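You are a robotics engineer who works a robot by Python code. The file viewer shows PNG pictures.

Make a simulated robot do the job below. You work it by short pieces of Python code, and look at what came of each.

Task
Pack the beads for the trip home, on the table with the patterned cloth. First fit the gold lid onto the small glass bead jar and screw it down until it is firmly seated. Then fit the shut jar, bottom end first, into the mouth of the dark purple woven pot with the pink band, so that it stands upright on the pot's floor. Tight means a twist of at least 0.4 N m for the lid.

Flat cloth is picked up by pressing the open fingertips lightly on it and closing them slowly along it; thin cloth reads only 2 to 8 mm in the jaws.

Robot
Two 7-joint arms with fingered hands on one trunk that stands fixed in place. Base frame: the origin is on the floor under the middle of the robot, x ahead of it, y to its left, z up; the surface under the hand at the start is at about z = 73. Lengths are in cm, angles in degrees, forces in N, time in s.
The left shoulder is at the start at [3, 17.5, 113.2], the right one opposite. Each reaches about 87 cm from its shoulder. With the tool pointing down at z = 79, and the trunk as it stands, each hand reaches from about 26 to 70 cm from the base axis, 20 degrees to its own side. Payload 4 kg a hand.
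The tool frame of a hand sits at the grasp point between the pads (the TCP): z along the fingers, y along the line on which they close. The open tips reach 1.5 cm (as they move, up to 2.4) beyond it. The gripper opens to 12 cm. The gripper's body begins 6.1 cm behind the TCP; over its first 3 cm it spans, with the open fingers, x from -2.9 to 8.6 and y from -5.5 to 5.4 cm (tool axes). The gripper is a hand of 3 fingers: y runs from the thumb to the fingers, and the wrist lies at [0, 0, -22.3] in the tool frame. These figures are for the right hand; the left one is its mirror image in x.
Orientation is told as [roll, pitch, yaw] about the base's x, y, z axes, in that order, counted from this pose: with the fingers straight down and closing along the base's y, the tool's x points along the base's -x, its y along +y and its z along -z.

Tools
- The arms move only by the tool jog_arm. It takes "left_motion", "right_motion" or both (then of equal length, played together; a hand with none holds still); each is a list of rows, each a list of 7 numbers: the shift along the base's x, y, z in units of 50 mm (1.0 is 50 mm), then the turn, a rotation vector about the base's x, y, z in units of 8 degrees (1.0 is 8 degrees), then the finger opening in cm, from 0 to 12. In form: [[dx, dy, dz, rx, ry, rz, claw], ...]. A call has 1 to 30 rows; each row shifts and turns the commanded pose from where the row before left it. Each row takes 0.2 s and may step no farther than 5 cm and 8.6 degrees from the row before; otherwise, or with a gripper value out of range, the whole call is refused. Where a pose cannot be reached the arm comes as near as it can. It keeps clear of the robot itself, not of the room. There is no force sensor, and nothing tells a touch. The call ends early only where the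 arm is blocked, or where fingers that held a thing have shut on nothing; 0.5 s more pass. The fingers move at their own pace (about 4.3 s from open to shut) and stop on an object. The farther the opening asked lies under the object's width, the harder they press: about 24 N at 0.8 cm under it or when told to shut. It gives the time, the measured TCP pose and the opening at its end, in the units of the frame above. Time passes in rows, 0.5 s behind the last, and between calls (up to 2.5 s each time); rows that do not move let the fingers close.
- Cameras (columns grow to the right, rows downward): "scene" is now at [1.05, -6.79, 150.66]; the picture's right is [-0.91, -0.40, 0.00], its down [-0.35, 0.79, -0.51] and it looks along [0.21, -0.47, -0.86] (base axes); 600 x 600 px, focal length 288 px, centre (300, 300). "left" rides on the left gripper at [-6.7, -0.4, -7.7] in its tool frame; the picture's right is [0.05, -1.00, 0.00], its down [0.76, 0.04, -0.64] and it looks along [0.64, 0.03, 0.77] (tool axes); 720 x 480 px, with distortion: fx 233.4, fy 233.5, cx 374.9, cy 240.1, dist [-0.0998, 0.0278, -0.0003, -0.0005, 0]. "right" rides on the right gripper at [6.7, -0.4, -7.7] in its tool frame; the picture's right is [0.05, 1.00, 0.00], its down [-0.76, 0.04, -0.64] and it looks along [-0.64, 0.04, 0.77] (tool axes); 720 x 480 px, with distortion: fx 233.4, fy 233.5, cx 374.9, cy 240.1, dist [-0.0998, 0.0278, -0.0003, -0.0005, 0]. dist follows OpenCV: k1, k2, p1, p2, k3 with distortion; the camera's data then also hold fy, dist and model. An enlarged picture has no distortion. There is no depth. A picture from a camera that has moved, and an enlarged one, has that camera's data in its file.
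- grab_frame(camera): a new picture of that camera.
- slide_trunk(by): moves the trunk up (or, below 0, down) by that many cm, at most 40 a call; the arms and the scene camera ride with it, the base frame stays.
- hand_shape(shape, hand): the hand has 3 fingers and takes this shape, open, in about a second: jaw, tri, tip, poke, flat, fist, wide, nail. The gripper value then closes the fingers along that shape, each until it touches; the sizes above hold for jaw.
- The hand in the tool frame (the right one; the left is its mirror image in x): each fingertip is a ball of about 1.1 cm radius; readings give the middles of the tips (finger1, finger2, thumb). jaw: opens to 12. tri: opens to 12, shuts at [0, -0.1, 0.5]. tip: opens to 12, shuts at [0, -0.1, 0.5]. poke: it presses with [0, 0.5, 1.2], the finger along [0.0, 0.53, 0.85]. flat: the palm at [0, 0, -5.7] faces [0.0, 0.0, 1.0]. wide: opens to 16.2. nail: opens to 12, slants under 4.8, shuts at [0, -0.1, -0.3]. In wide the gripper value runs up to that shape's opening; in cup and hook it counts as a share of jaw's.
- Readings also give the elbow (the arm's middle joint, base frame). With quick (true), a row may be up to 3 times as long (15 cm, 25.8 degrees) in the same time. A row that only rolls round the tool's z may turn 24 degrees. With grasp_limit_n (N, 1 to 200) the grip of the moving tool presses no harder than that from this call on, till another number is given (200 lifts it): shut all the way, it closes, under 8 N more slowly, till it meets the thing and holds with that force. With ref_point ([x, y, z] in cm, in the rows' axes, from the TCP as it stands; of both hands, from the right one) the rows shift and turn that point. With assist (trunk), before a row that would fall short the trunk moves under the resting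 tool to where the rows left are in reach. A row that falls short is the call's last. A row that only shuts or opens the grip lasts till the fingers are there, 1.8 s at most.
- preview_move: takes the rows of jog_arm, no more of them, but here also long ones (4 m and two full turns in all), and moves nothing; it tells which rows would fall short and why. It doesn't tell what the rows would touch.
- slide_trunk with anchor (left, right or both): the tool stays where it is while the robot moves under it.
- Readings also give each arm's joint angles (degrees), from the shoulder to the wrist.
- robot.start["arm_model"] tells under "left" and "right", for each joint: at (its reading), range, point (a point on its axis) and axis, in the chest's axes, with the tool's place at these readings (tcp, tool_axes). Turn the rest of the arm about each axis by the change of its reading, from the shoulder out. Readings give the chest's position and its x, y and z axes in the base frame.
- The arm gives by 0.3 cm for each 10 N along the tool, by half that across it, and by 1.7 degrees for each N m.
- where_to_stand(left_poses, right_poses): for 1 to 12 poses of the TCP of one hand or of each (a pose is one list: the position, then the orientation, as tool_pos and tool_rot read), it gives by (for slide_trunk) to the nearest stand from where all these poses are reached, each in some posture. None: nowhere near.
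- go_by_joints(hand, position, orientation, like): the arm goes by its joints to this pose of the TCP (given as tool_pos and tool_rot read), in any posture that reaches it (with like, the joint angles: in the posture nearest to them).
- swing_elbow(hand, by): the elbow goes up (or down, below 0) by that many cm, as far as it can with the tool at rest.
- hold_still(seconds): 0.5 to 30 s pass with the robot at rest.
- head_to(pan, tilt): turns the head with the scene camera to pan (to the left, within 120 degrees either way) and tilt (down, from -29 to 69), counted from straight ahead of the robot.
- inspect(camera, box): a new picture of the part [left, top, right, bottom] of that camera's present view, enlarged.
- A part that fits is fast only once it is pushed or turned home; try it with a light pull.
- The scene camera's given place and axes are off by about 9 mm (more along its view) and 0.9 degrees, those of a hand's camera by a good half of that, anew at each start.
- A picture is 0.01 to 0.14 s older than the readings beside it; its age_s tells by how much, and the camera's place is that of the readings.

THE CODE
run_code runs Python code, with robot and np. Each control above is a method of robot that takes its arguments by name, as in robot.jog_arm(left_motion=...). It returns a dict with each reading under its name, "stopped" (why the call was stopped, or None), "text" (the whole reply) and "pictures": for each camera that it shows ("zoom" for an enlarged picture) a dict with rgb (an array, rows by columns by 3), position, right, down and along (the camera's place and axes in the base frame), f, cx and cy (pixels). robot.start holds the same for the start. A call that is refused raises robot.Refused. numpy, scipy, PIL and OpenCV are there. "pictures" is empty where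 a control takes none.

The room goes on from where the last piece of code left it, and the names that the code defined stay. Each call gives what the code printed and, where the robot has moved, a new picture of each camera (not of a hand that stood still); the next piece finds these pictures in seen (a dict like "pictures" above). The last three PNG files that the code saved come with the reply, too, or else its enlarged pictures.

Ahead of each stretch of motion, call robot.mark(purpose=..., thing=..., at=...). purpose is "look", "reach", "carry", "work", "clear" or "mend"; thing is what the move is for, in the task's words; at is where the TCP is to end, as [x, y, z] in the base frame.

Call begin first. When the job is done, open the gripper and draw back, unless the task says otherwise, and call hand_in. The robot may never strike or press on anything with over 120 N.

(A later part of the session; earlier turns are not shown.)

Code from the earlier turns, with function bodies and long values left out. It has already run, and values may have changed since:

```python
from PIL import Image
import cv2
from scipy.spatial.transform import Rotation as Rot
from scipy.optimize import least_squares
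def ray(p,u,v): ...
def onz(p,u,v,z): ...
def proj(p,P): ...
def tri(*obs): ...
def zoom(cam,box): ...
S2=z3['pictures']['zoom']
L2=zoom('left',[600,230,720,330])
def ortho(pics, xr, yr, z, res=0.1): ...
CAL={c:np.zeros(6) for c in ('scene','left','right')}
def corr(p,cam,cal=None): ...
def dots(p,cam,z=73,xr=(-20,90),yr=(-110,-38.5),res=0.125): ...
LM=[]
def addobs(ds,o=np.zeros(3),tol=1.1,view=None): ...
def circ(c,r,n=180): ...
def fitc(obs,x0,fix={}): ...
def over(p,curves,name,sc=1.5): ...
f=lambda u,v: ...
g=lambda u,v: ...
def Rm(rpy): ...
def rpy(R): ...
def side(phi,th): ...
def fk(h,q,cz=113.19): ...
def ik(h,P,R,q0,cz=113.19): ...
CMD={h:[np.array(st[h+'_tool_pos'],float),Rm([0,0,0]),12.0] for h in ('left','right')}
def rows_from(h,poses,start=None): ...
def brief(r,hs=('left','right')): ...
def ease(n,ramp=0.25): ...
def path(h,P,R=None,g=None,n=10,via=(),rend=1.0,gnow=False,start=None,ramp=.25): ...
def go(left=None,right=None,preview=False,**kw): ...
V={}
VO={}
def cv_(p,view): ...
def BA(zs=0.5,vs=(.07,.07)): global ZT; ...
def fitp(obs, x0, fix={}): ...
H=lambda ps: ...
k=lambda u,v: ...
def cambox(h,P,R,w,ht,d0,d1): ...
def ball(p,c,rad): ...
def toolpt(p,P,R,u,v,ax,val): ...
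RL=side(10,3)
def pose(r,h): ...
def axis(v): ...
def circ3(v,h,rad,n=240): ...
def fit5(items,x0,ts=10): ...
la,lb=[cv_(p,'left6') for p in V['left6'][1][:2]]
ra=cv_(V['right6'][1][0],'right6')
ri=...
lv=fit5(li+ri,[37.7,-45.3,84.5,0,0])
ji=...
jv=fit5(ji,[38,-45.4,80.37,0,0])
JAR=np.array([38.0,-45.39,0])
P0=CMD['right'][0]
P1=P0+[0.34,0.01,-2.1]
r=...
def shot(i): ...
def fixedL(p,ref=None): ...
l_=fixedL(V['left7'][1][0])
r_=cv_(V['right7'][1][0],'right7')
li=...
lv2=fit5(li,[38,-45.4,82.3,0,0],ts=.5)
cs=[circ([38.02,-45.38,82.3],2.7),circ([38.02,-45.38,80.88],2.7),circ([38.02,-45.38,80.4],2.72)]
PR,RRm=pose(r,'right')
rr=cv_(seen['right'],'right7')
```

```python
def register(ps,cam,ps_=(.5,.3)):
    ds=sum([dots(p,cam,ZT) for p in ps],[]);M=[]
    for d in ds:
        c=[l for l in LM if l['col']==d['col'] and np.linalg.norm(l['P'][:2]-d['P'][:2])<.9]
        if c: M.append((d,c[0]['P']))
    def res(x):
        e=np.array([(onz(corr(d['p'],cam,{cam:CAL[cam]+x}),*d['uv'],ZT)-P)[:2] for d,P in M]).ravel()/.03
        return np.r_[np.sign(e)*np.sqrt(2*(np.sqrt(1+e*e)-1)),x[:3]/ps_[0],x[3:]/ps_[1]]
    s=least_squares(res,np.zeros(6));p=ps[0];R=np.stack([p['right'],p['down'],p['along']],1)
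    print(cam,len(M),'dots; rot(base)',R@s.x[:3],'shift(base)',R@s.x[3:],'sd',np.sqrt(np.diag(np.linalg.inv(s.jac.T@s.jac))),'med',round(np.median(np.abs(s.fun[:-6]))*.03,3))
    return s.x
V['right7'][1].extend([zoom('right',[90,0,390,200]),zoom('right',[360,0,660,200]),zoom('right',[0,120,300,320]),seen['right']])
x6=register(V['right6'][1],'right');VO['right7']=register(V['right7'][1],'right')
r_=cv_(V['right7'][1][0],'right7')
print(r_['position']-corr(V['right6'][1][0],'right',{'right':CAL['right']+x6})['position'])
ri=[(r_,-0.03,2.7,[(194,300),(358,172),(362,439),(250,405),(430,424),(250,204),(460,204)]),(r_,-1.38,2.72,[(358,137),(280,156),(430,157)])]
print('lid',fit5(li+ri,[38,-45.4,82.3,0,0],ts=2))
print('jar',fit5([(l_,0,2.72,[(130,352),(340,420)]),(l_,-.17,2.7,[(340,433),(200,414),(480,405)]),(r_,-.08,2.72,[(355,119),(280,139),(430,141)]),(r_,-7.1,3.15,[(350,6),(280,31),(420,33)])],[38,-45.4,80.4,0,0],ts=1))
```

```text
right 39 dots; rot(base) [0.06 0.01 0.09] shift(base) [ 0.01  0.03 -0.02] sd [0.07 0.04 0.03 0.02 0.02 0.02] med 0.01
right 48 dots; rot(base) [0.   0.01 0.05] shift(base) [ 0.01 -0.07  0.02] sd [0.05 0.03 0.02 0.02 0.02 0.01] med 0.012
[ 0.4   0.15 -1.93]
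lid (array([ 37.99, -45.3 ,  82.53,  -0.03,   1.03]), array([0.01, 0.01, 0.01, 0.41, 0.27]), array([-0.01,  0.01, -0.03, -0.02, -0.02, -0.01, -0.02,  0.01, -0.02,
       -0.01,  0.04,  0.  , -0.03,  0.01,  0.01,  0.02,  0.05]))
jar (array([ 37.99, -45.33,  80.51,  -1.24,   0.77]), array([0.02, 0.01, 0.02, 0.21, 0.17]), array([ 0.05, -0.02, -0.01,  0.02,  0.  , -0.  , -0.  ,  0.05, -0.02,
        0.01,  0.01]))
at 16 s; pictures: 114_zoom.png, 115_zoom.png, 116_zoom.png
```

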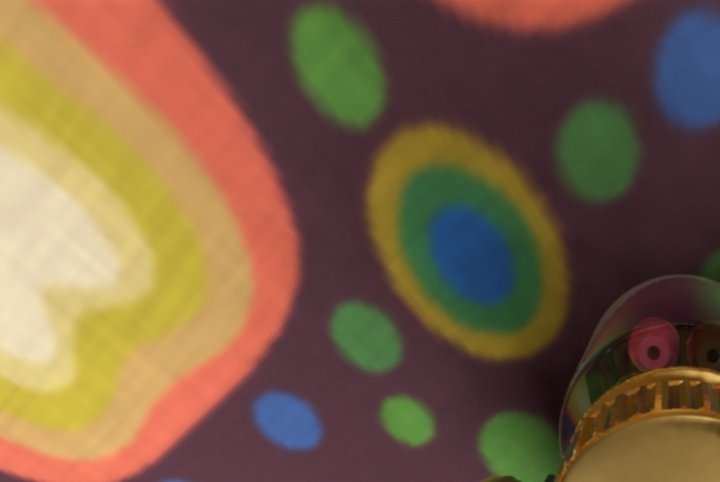

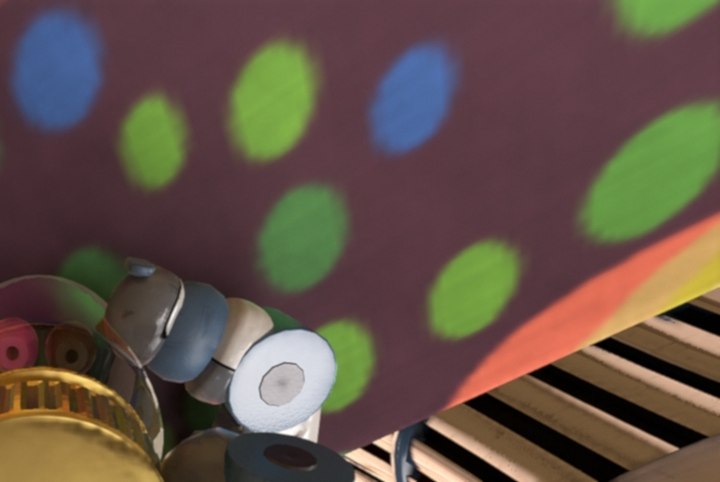

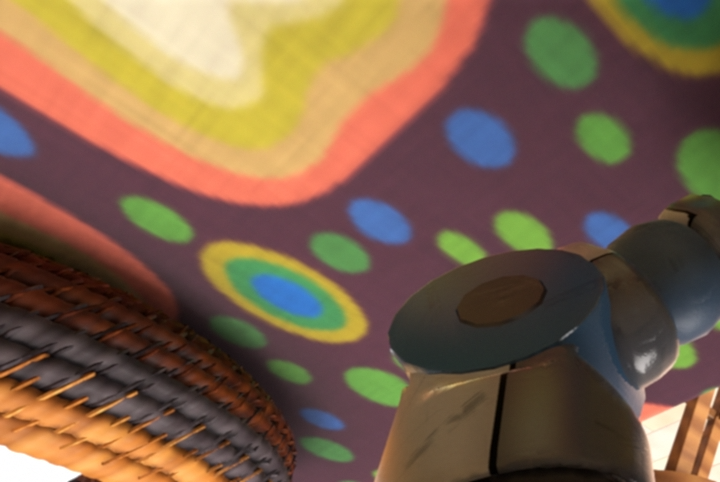

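```python
AX=np.array([38.11,-45.32,0])
def screw(deg,n,pitch=0.4,g=3.6,ramp=.08):
    P0,Ra,_=CMD['right'];out=[]
    for s in ease(n,ramp):
        Rz=Rot.from_euler('z',-deg*s,degrees=True).as_matrix()
        out.append((AX+Rz@(P0-AX)-[0,0,pitch*deg*s/360],Rz@Ra,g))
    return out
robot.mark(purpose='work',thing='gold lid',at=[37.8,-45.2,82.3])
r=go(None,screw(220,29))
shot(8)
```

```text
t 22.6 stopped None chest [0.0, 0.16, 103.18]
left [38.0, -45.17, 76.61] [0.3, -87.0, -80.2] w 5.62 [[-1.49, 3.97, 0.5], [1.43, 3.8, 0.53], [-0.03, -3.9, 0.25]] [-52.3, 100.1, -12.2, 67.4, -31.1, -62.0, 104.3]
right [37.74, -45.26, 82.38] [0.2, -0.2, -165.1] w 4.58 [[1.47, 3.56, 0.39], [-1.65, 3.16, 0.49], [-0.02, -3.3, 0.29]] [5.4, 31.2, -40.1, 105.7, 6.3, 36.4, 31.5]
left err [0.18 0.17 0.14] [ 0.   -0.02  0.1 ]
right err [-0.22 -0.17  0.12] [-0.24  0.14 -0.1 ]
at 23 s; pictures: scene, right, left, 118_zoom.png, 119_zoom.png, 120_zoom.png
```

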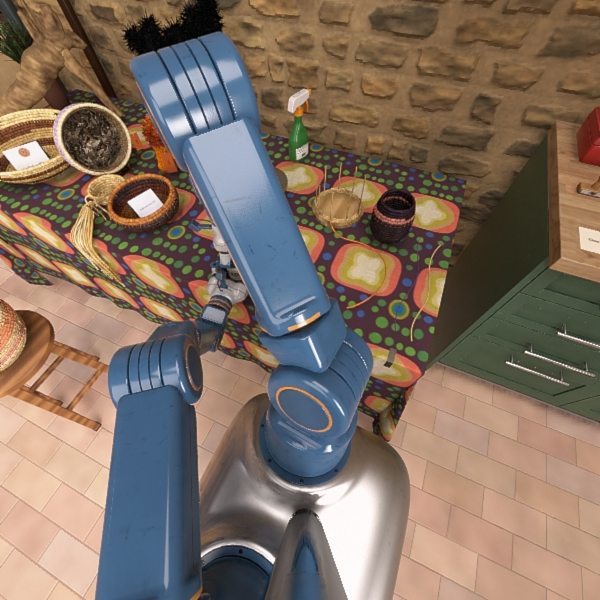

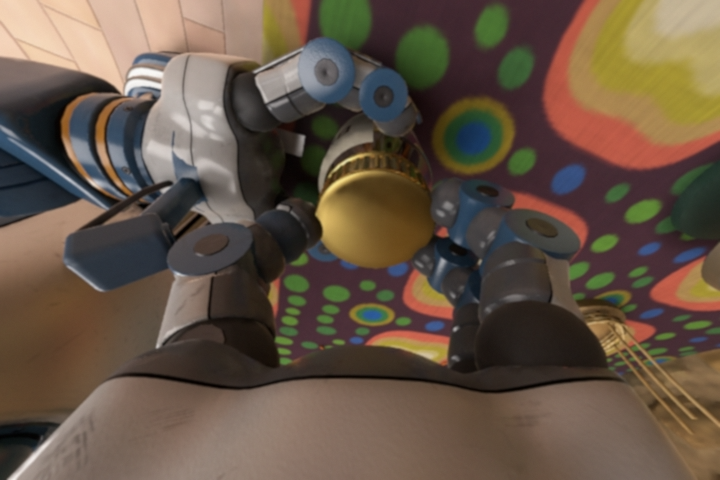

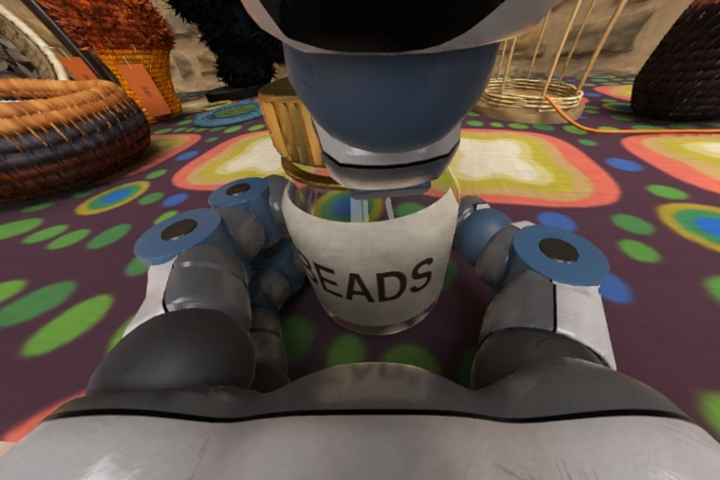

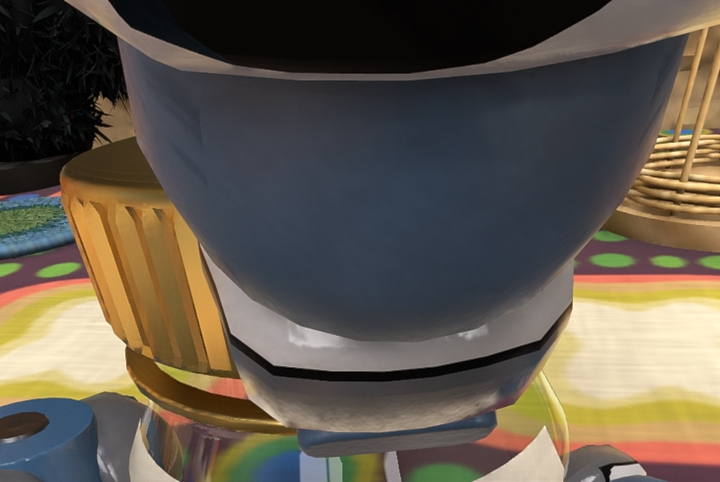

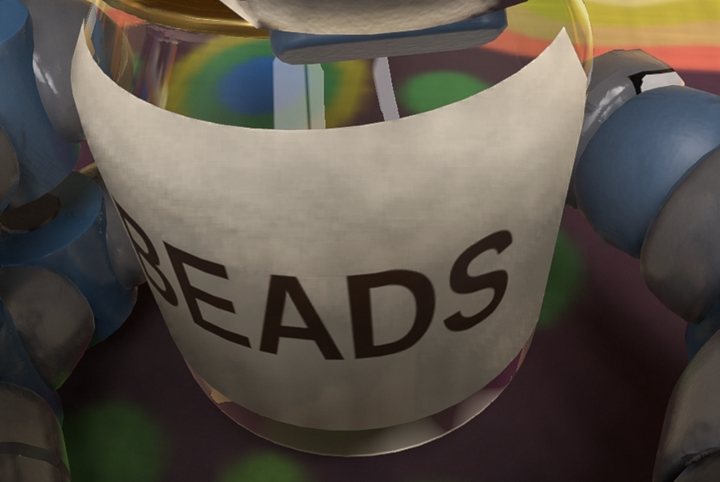

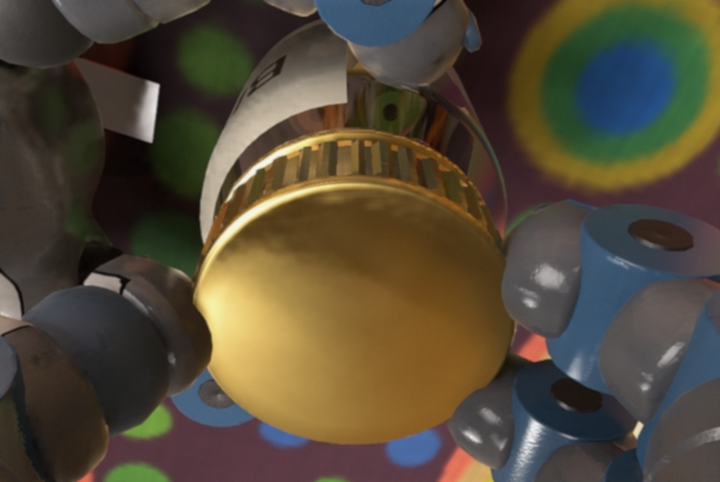

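```python
def full(c): return robot.grab_frame(camera=c)['pictures'][c]
def abspose(ps,cam):
    x=register(ps,cam);q=corr(ps[0],cam,{cam:CAL[cam]+x});return q
def dpose(a,b):
    Ra=np.stack([a['right'],a['down'],a['along']],1);Rb=np.stack([b['right'],b['down'],b['along']],1)
    return b['position']-a['position'],np.degrees(Rot.from_matrix(Rb@Ra.T).as_rotvec())
LB6=abspose(V['left6'][1][2:],'left')
LB8=abspose([zoom('left',[480,100,720,260]),full('left')],'left');print(dpose(LB6,LB8))
r=go(None,screw(80,12,pitch=.36,ramp=.15))
LB9=abspose([zoom('left',[480,100,720,260]),full('left')],'left');print(dpose(LB6,LB9))
shot(9)
```

```text
left 35 dots; rot(base) [0.02 0.01 0.  ] shift(base) [ 0.01  0.01 -0.04] sd [0.01 0.02 0.01 0.02 0.01 0.01] med 0.017
left 29 dots; rot(base) [ 0.12  0.18 -0.06] shift(base) [ 0.02 -0.01 -0.06] sd [0.02 0.02 0.01 0.02 0.01 0.01] med 0.014
(array([0.06, 0.1 , 0.02]), array([-0.09,  0.13,  0.02]))
t 25.3 stopped None chest [0.02, 0.16, 103.25]
left [37.9, -45.42, 76.55] [1.9, -87.0, -82.8] w 5.68 [[-1.54, 4.02, 0.53], [1.49, 4.09, 0.47], [0.01, -3.69, 0.19]] [-52.2, 100.4, -12.5, 66.5, -32.4, -61.9, 105.2]
right [38.28, -45.05, 82.19] [0.1, -0.1, 116.2] w 4.57 [[1.87, 3.31, 0.34], [-1.42, 3.26, 0.42], [0.02, -3.29, 0.18]] [-6.7, 40.6, -59.4, 104.8, 29.9, 40.7, 91.6]
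left err [ 0.08 -0.08  0.08] [ 0.01 -0.1  -0.9 ]
right err [-0.03  0.08  0.01] [0.05 0.13 1.2 ]
left 22 dots; rot(base) [ 0.04  0.09 -0.18] shift(base) [ 0.11 -0.12 -0.03] sd [0.02 0.03 0.01 0.02 0.01 0.01] med 0.017
(array([0.14, 0.01, 0.04]), array([-0.01,  0.08, -1.02]))
at 25 s; pictures: scene, right, 127_zoom.png, 128_zoom.png, 129_zoom.png
```

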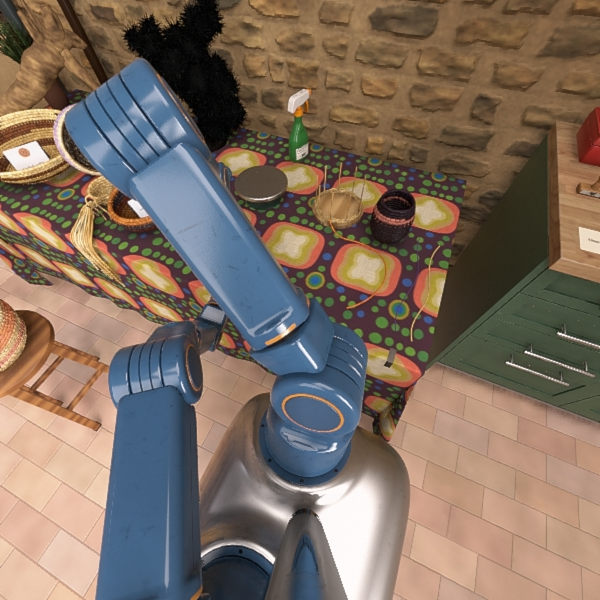

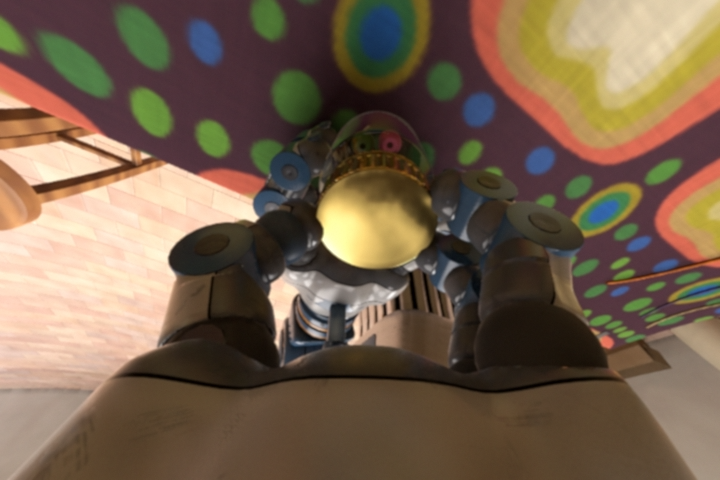

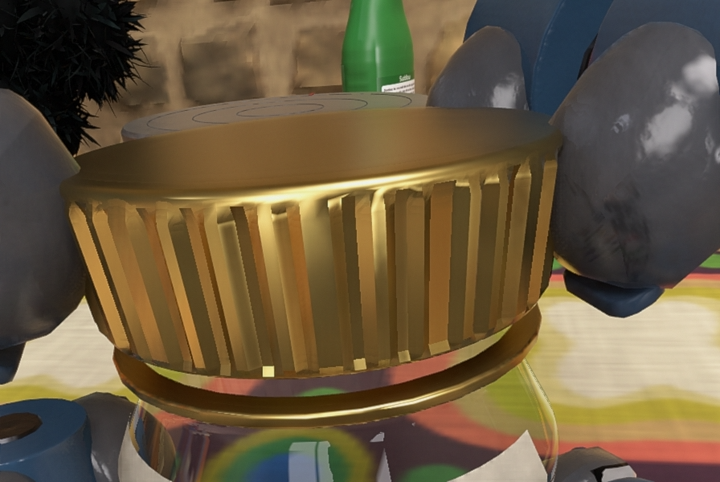

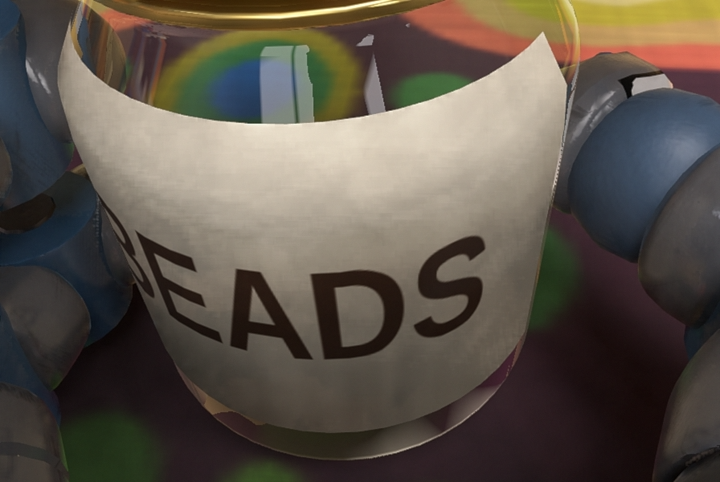

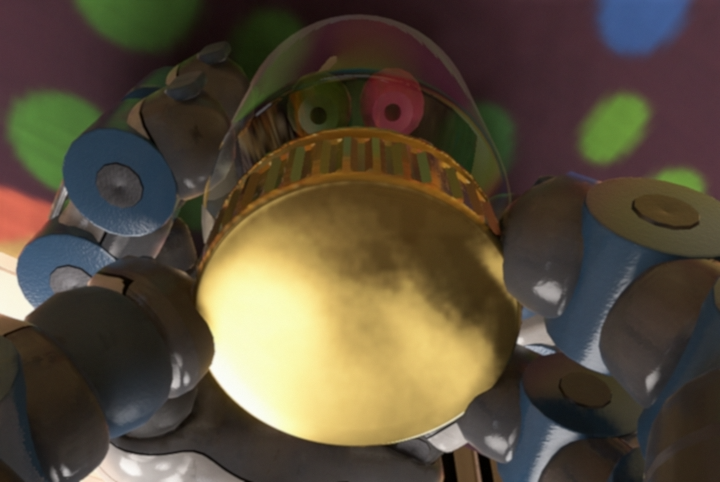

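```python
S6=zoom('scene',[300,140,430,270]);s6=corr(S6,'scene')
s7=cv_(V['scene1'][1][-1],'scene1');s2=cv_(S2,'scene0');l2=cv_(L2,'left0')
def fittorus(obs,x0):
    RS=[(ray(p,u,w)) for p,ps in obs for u,w in ps]
    def res(v):
        C=circ(v[:3],v[3],2000)
        return [np.linalg.norm(np.cross(C-o,d),axis=1).min()-v[4] for o,d in RS]+[(v[4]-.55)*.5]
    s=least_squares(res,np.array(x0,float),diff_step=1e-4);return s.x,s.fun
obsP=[(s2,[(196,215),(290,153),(391,230),(240,165),(360,175),(215,218),(290,169),(372,228),(300,277),(240,258),(350,267)]),
(l2,[(713,298),(500,390),(640,355),(459,370),(674,297),(640,287),(560,308),(500,337),(520,373),(600,353)]),
(s7,[(320,113),(425,205),(250,130),(390,138),(226,180),(404,200),(335,240),(265,222),(320,129)])]
pt=fittorus(obsP,[3.1,-76.7,86.6,4.35,.5]);print(pt)
over(s6,[circ(pt[0][:3],pt[0][3])],'h1.png')
L9=zoom('left',[440,0,720,187]);Image.fromarray(L9['rgb']).save('h2.png');l9=corr(L9,'left')
```

```text
(array([  2.78, -76.93,  86.72,   4.44,   0.39]), array([ 0.14,  0.02,  0.04, -0.18,  0.13,  0.01, -0.01,  0.07,  0.03,
       -0.07,  0.04,  0.01, -0.08,  0.01,  0.05,  0.14, -0.13, -0.02,
        0.11, -0.05, -0.15,  0.02,  0.1 , -0.27,  0.04, -0.14,  0.05,
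        0.05,  0.05, -0.11, -0.08]))
at 25 s; pictures: h1.png, h2.png
```

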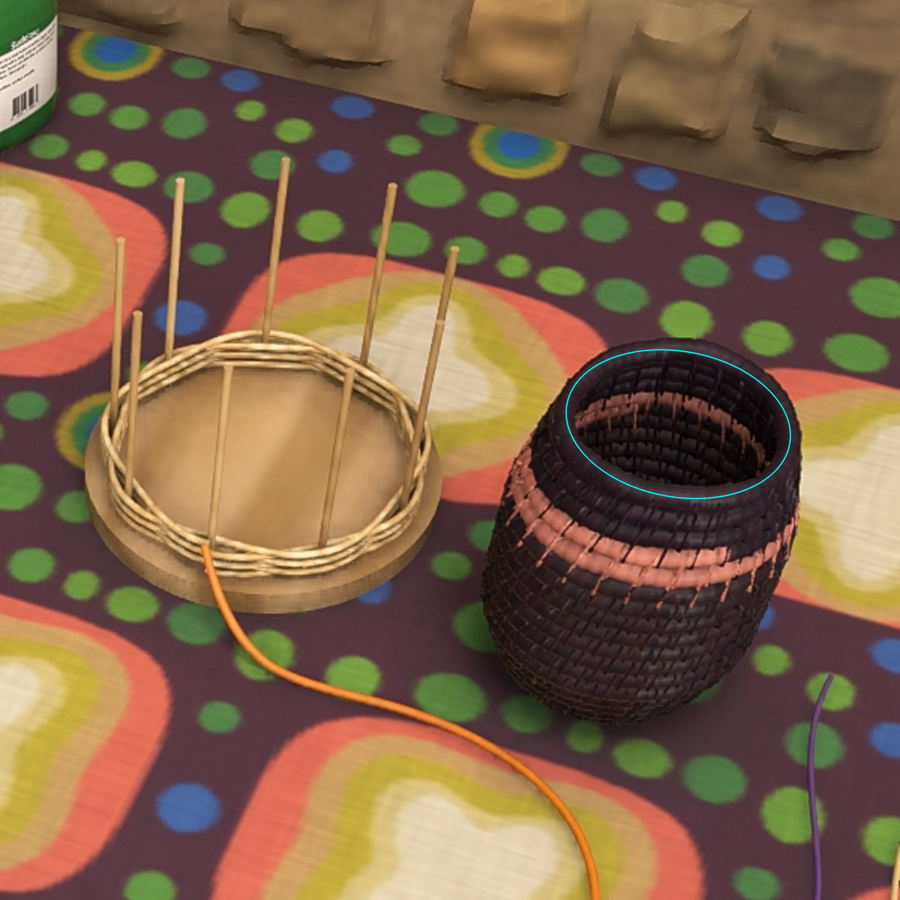

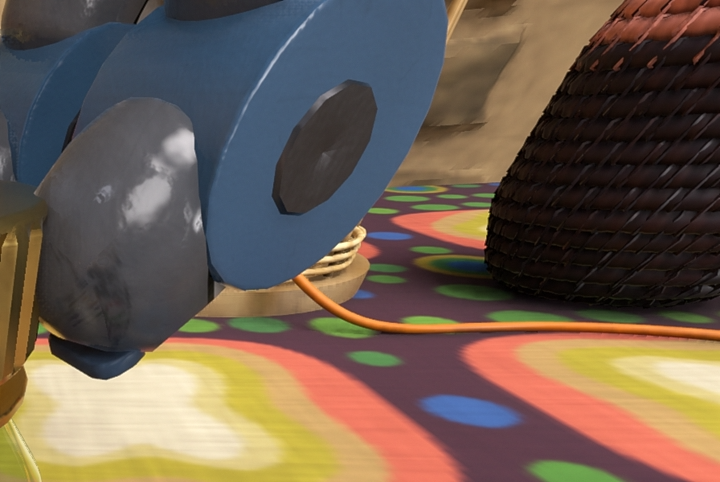

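```python
print('stake',onz(s6,407/1.5,497/1.5,75.5),onz(s6,440/1.5,322/1.5,86),onz(s6,325/1.5,545/1.5,75.5),onz(s6,350/1.5,372/1.5,86))
POT=np.array([2.8,-76.9,0])
P0=CMD['left'][0]
pl=[(P0,RL,9.0)];pl+=path('left',[37,-29,85],side(-10,0),10,n=10,via=[P0-RL[:,2]*8,P0-RL[:,2]*14+[0,0,1]],start=pl[0])
t=go(pl,None,preview=True)
if 'every row is in reach' in t:
    robot.mark(purpose='clear',thing='bead jar',at=[37,-29,85])
    r=go(pl,None)
    La=zoom('left',[250,90,430,250]);Ra=zoom('right',[250,110,505,280])
```

```text
stake [ 13.66 -81.25  75.5 ] [ 13.58 -80.15  86.  ] [ 16.19 -76.7   75.5 ] [ 16.09 -75.62  86.  ]
every row is in reach
left fingertips at the last pose, as now bent (base frame): [[41.0, -30.1, 86.5], [41.0, -30.1, 83.5], [33.4, -28.5, 85.0]]
t 29.0 stopped None chest [0.11, -0.03, 103.13]
left [37.11, -28.8, 84.92] [31.0, -90.0, -130.9] w 9.96 [[-1.49, 5.94, 0.55], [1.52, 6.16, 0.52], [-0.05, -6.19, 0.27]] [-45.1, 81.2, -25.9, 94.7, -61.7, -90.2, 110.5]
right [38.44, -45.15, 82.17] [0.0, -0.1, 114.9] w 4.54 [[1.48, 3.39, 0.49], [-1.74, 3.1, 0.38], [-0.02, -3.3, 0.35]] [-7.0, 40.7, -59.8, 104.7, 30.3, 41.0, 92.7]
left err [ 0.11  0.2  -0.08] [ 0.  -0.   0.1]
right err [ 0.13 -0.02 -0.01] [ 0.09  0.04 -0.1 ]
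at 29 s; pictures: scene, left, 135_zoom.png, 136_zoom.png
```

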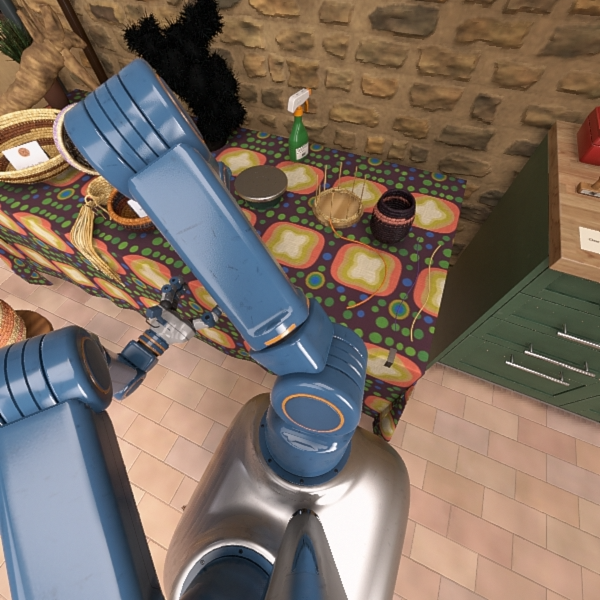

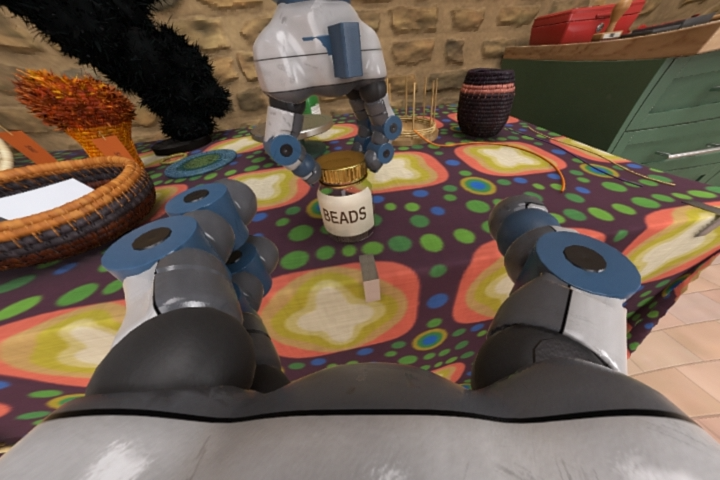

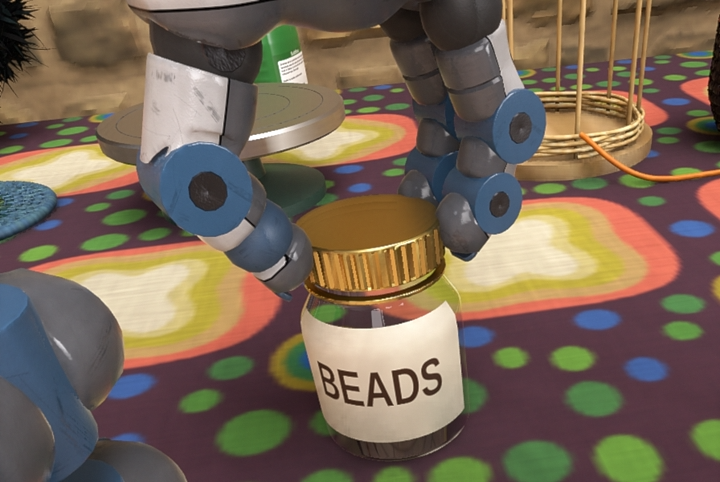

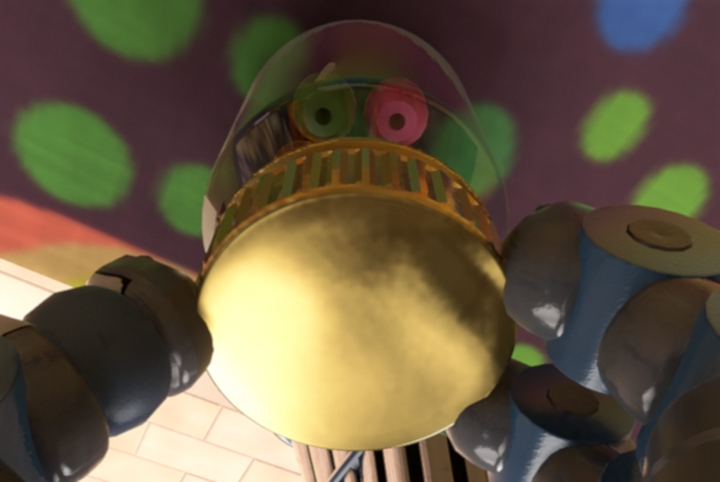

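```python
Lp=zoom('left',[430,55,550,145])
V['left10']=('left',[zoom('left',[380,130,620,290]),zoom('left',[150,120,390,280]),zoom('left',[480,120,720,280]),zoom('left',[420,110,570,210]),seen['left']])
P0=CMD['right'][0];P1=POT+[2.75,5.9,98.8]
pr=path('right',P1,Rm([0,0,65]),3.6,n=26,via=[P0+[0,0,14],P0+[-6,-2,19],[13,-54,99.5]],ramp=.3)
t=go(None,pr,preview=True)
if 'every row is in reach' in t:
    robot.mark(purpose='carry',thing='shut bead jar',at=[2.8,-76.9,88.8])
    r=go(None,pr)
    Rb=zoom('right',[270,0,480,140]);Lb=zoom('left',[390,0,600,140])
    for n_,p in (('i1',Lp),('i2',Rb),('i3',Lb)): Image.fromarray(p['rgb']).save(n_+'.png')
```

```text
every row is in reach
right fingertips at the last pose, as now bent (base frame): [[1.8, -70.9, 98.4], [3.4, -68.1, 98.4], [8.5, -72.4, 98.5]]
t 34.7 stopped None chest [0.09, -0.03, 103.13]
left [37.1, -28.81, 84.93] [48.6, -90.0, -148.6] w 9.96 [[-1.49, 5.94, 0.55], [1.52, 6.16, 0.52], [-0.05, -6.19, 0.27]] [-45.0, 81.2, -25.9, 94.7, -61.7, -90.2, 110.5]
right [5.46, -71.08, 98.73] [-0.1, -0.1, 65.3] w 4.53 [[1.45, 3.49, 0.39], [-1.36, 3.06, 0.4], [0.02, -3.5, 0.34]] [46.1, 29.0, -67.0, 70.4, 32.6, 77.6, 97.5]
left err [ 0.1   0.19 -0.07] [ 0. -0. -0.]
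right err [-0.09 -0.08 -0.07] [ 0.05 -0.13  0.3 ]
at 35 s; pictures: scene, right, left, i1.png, i2.png, i3.png
```

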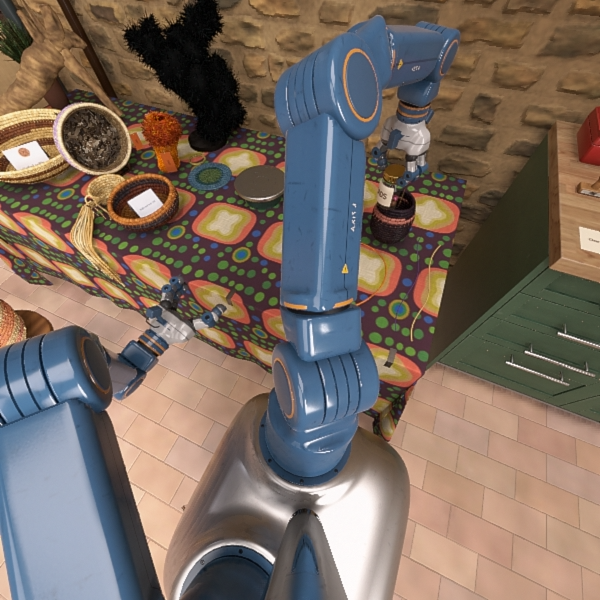

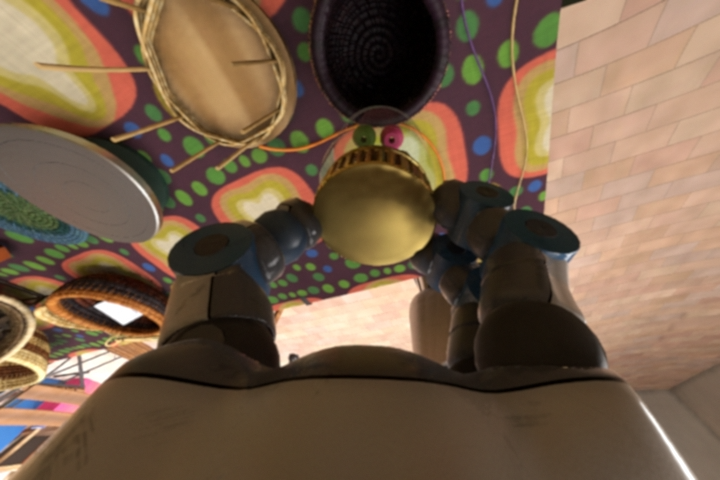

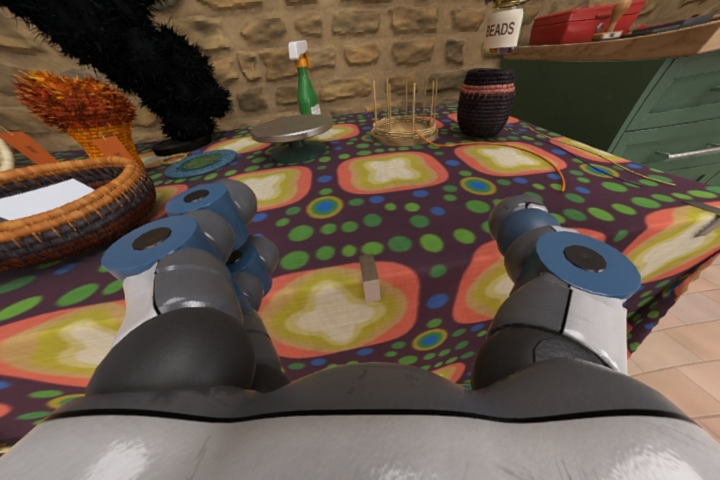

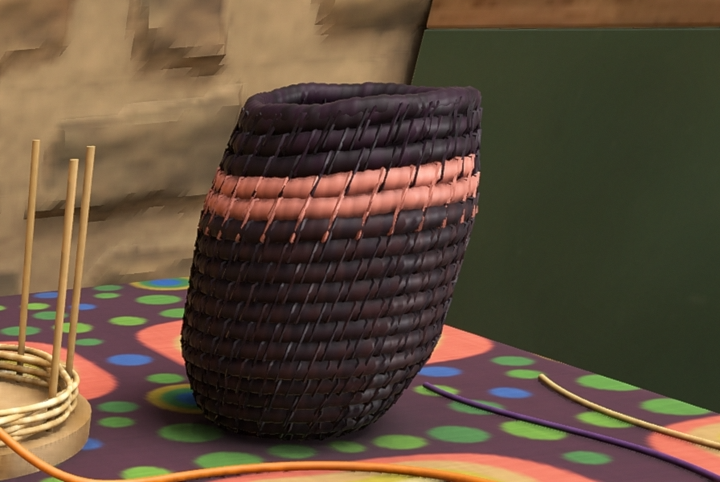

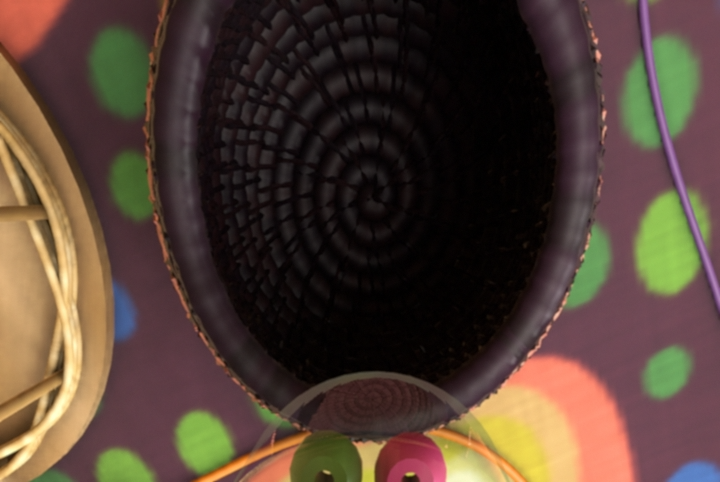

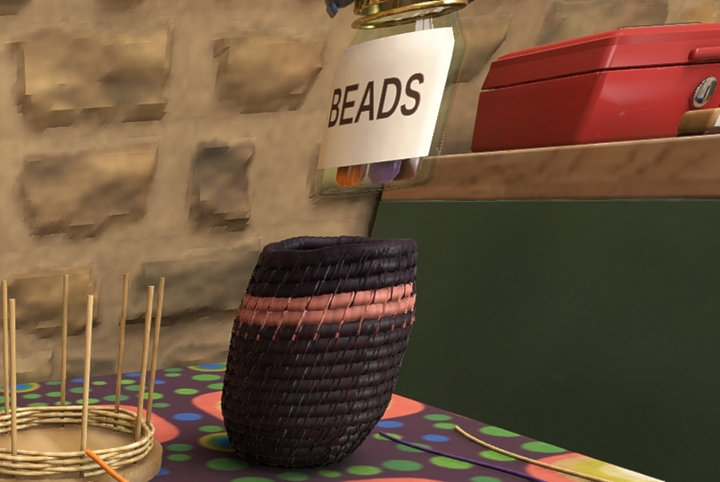

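```python
V['right11']=('right',[Rb,zoom('right',[420,0,630,200]),zoom('right',[150,80,360,220]),zoom('right',[0,0,210,160]),zoom('right',[250,90,505,280]),seen['right']])
V['left11']=('left',[zoom('left',[380,130,620,290]),zoom('left',[150,120,390,280]),zoom('left',[480,120,720,280]),zoom('left',[420,110,570,210]),zoom('left',[445,0,565,80]),seen['left']])
V['scene11']=('scene',[zoom('scene',[345,145,445,245]),zoom('scene',[350,170,500,320]),zoom('scene',[130,170,280,320])])
for k_ in ('right11','left11','scene11'):
    c,ps=V[k_];addobs(sum([dots(p,c,ZT) for p in ps],[]),tol=.7,view=k_)
BA()
rb=cv_(Rb,'right11');rc_=cv_(V['right11'][1][4],'right11');lc=cv_(V['left11'][1][4],'left11');sc_=cv_(V['scene11'][1][0],'scene11')
im,_,xs,ys=ortho([cv_(seen['right'],'right11'),rb],(-5,11),(-85,-69),86.7,0.02)
im=np.clip((im/255.)**0.55*255,0,255).astype(np.uint8)
px=lambda x,y:(int(round((ys[0]-y)/.02)),int(round((xs[0]-x)/.02)))
for rad in (3.2,4.0): cv2.circle(im,px(2.8,-76.9),int(rad/.02),(0,255,255),1)
cv2.circle(im,px(2.8,-76.9),3,(0,255,255),1)
Image.fromarray(im).save('j1.png');print('floor centre',onz(rb,372,195,74),rb['position'])
Image.fromarray(np.vstack([rc_['rgb'],lc['rgb']])).save('j2.png');Image.fromarray(sc_['rgb']).resize((900,900),Image.BICUBIC).save('j3.png')
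```

```text
182 lm; z 73.13 {'scene': array([ 0.43, -0.71,  0.56,  0.09,  0.03, -1.19]), 'left': array([-0.29, -0.28,  0.04, -0.09,  0.4 ,  0.22]), 'right': array([-0.04, -0.11, -0.43,  0.25,  0.56, -0.36])} 
sd [0.04 0.05 0.05 0.09 0.07 0.12 0.03 0.04 0.04 0.06 0.04 0.08 0.04 0.05
 0.05 0.05 0.08 0.06 0.07]
left0 39 0.012 [-0.06 -0.02  0.01 -0.07 -0.05 -0.04]
left1 18 0.011 [ 0.02  0.03  0.03  0.09  0.03 -0.02]
left11 97 0.016 [ 0.06 -0.03 -0.04 -0.01  0.03 -0.03]
left2 41 0.015 [-0.02  0.04  0.02 -0.01 -0.04  0.05]
left3 41 0.017 [ 0.01 -0.01  0.   -0.02  0.02  0.02]
left6 44 0.022 [-0.01 -0.02 -0.02  0.02  0.03  0.02]
right0 63 0.01 [ 0.09 -0.07  0.06 -0.07 -0.08 -0.03]
right1 49 0.009 [-0.06 -0.04 -0.02 -0.01  0.    0.03]
right11 36 0.036 [-0.04  0.05 -0.06 -0.02  0.02 -0.04]
right2 22 0.019 [-0.    0.02  0.01  0.04  0.06 -0.02]
right3 12 0.024 [ 0.02  0.01  0.05  0.05  0.01 -0.01]
right6 26 0.017 [-0.01  0.03 -0.06  0.03  0.02  0.06]
scene0 89 0.01 [-0.01  0.    0.   -0.   -0.01 -0.  ]
scene1 79 0.011 [ 0.   -0.01  0.01  0.    0.01 -0.01]
scene11 80 0.011 [ 0.01 -0.01 -0.   -0.    0.01  0.  ]
scene2 81 0.009 [ 0. -0.  0.  0.  0. -0.]
floor centre [  2.71 -76.82  74.  ] [  2.93 -76.88 107.19]
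at 35 s; pictures: j1.png, j2.png, j3.png
```

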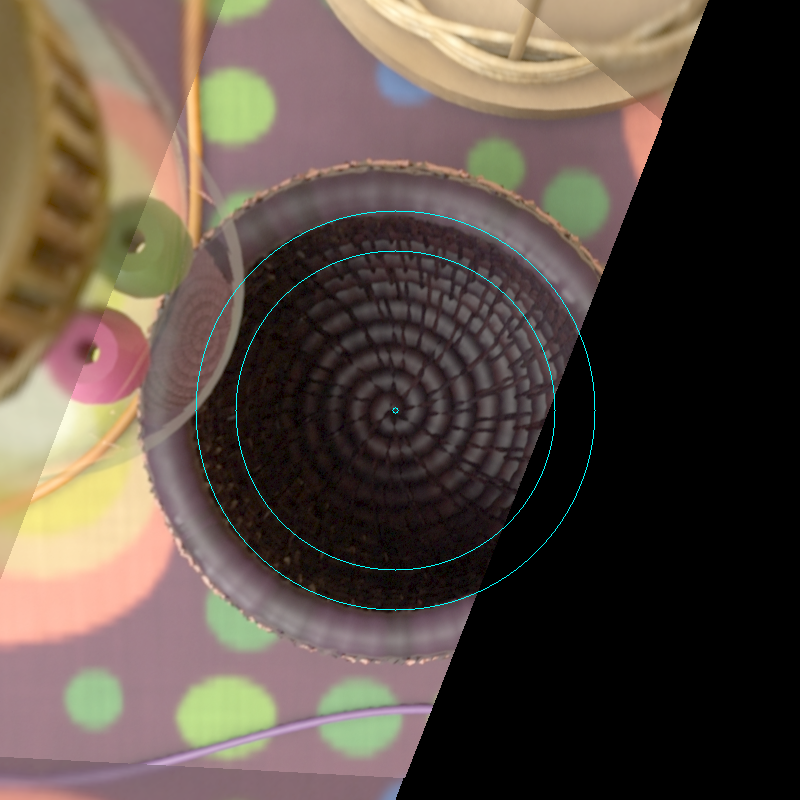

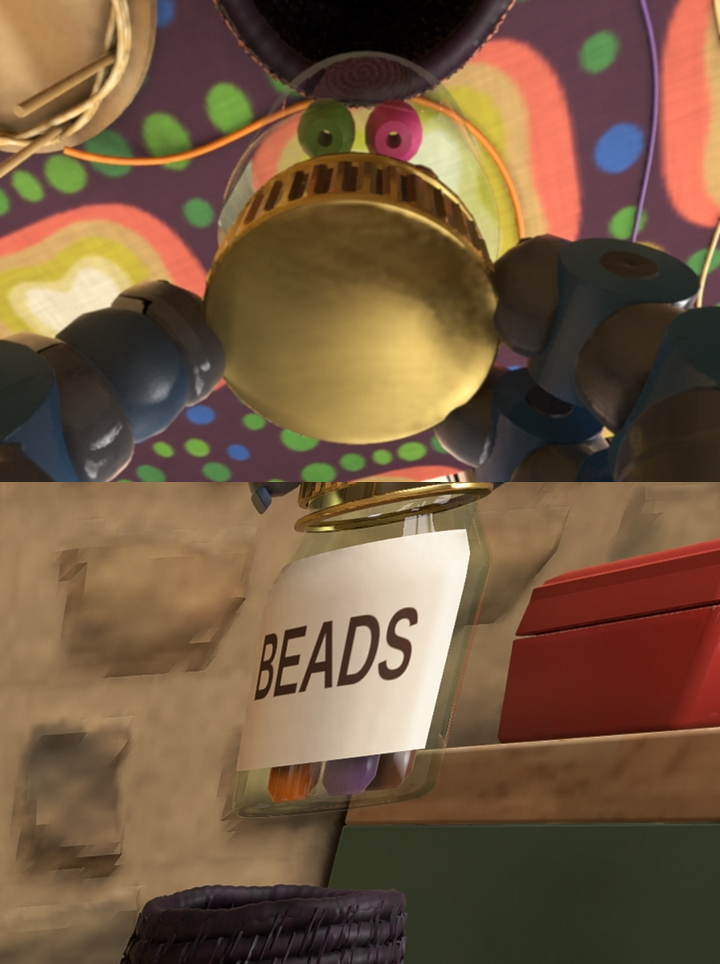

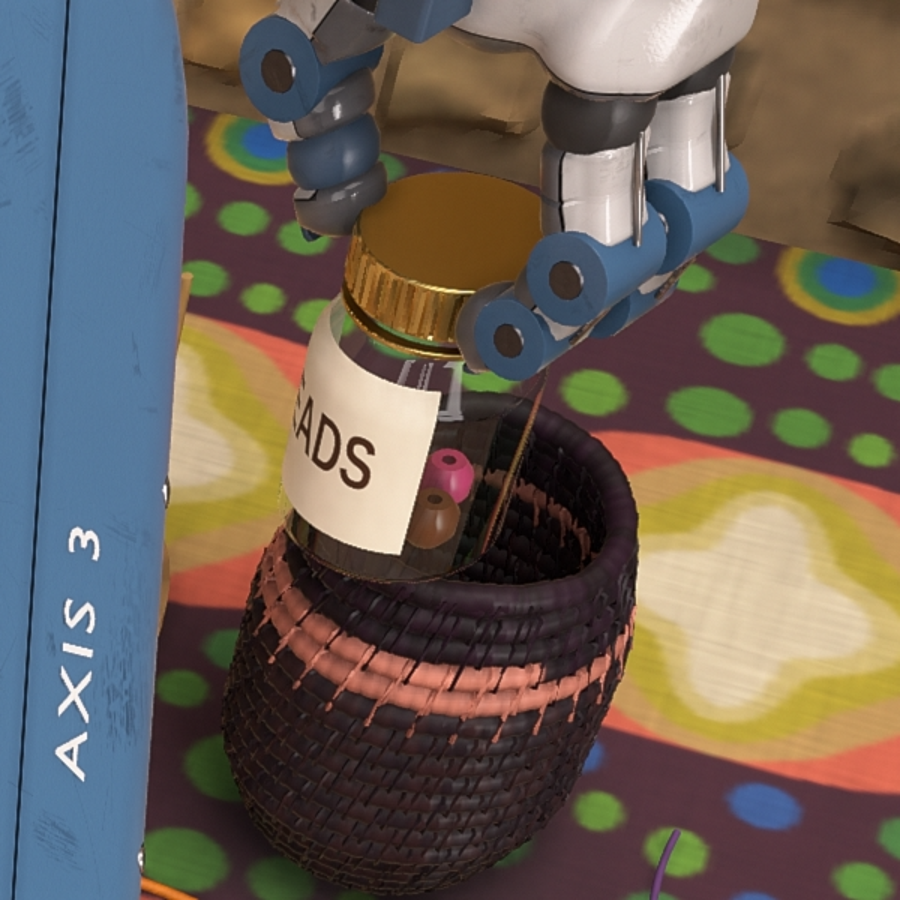

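```python
T=lambda ps:[((u+.5)/1.5-.5,(v+.5)/1.5-.5) for u,v in ps]
U=lambda ps:[(u,v-482) for u,v in ps]
items=[(rc_,-.03,2.7,[(204,315),(350,193),(355,443),(270,420),(420,428),(260,219),(440,221)]),(rc_,-8.85,3.15,[(365,51),(310,67),(420,68)]),
(lc,None,3.2,U([(234,790),(255,665),(482,610),(446,760)])),(lc,-1.75,2.72,U([(295,527)])),(lc,-8.95,3.08,U([(300,815),(380,805)])),
(sc_,-.03,2.7,T([(440,172),(390,185),(500,180)])),(sc_,-8.9,3.1,T([(390,582),(330,567),(450,574)])),(sc_,None,3.2,T([(528,450),(505,520)]))]
jv=fit5(items,[5.4,-71.3,98.7,0,0]);print(jv)
cs=[circ3(jv[0],0,2.7),circ3(jv[0],-1.75,2.72),circ3(jv[0],-3.5,3.2),circ3(jv[0],-8.9,3.15),circ([2.72,-76.85,87.2],4.45)]
over(lc,cs,'k1.png');over(sc_,cs,'k2.png');over(rc_,cs,'k3.png')
```

```text
(array([  5.24, -71.34,  98.85,   2.57,  -0.87]), array([0.01, 0.01, 0.01, 0.12, 0.1 ]), array([ 0.05, -0.02, -0.04, -0.02,  0.02,  0.03, -0.02,  0.03,  0.01,
        0.07,  0.03,  0.01,  0.04,  0.06,  0.08, -0.09, -0.08, -0.05,
       -0.  , -0.02,  0.07,  0.06,  0.08,  0.06, -0.01]))
at 35 s; pictures: k1.png, k2.png, k3.png
```

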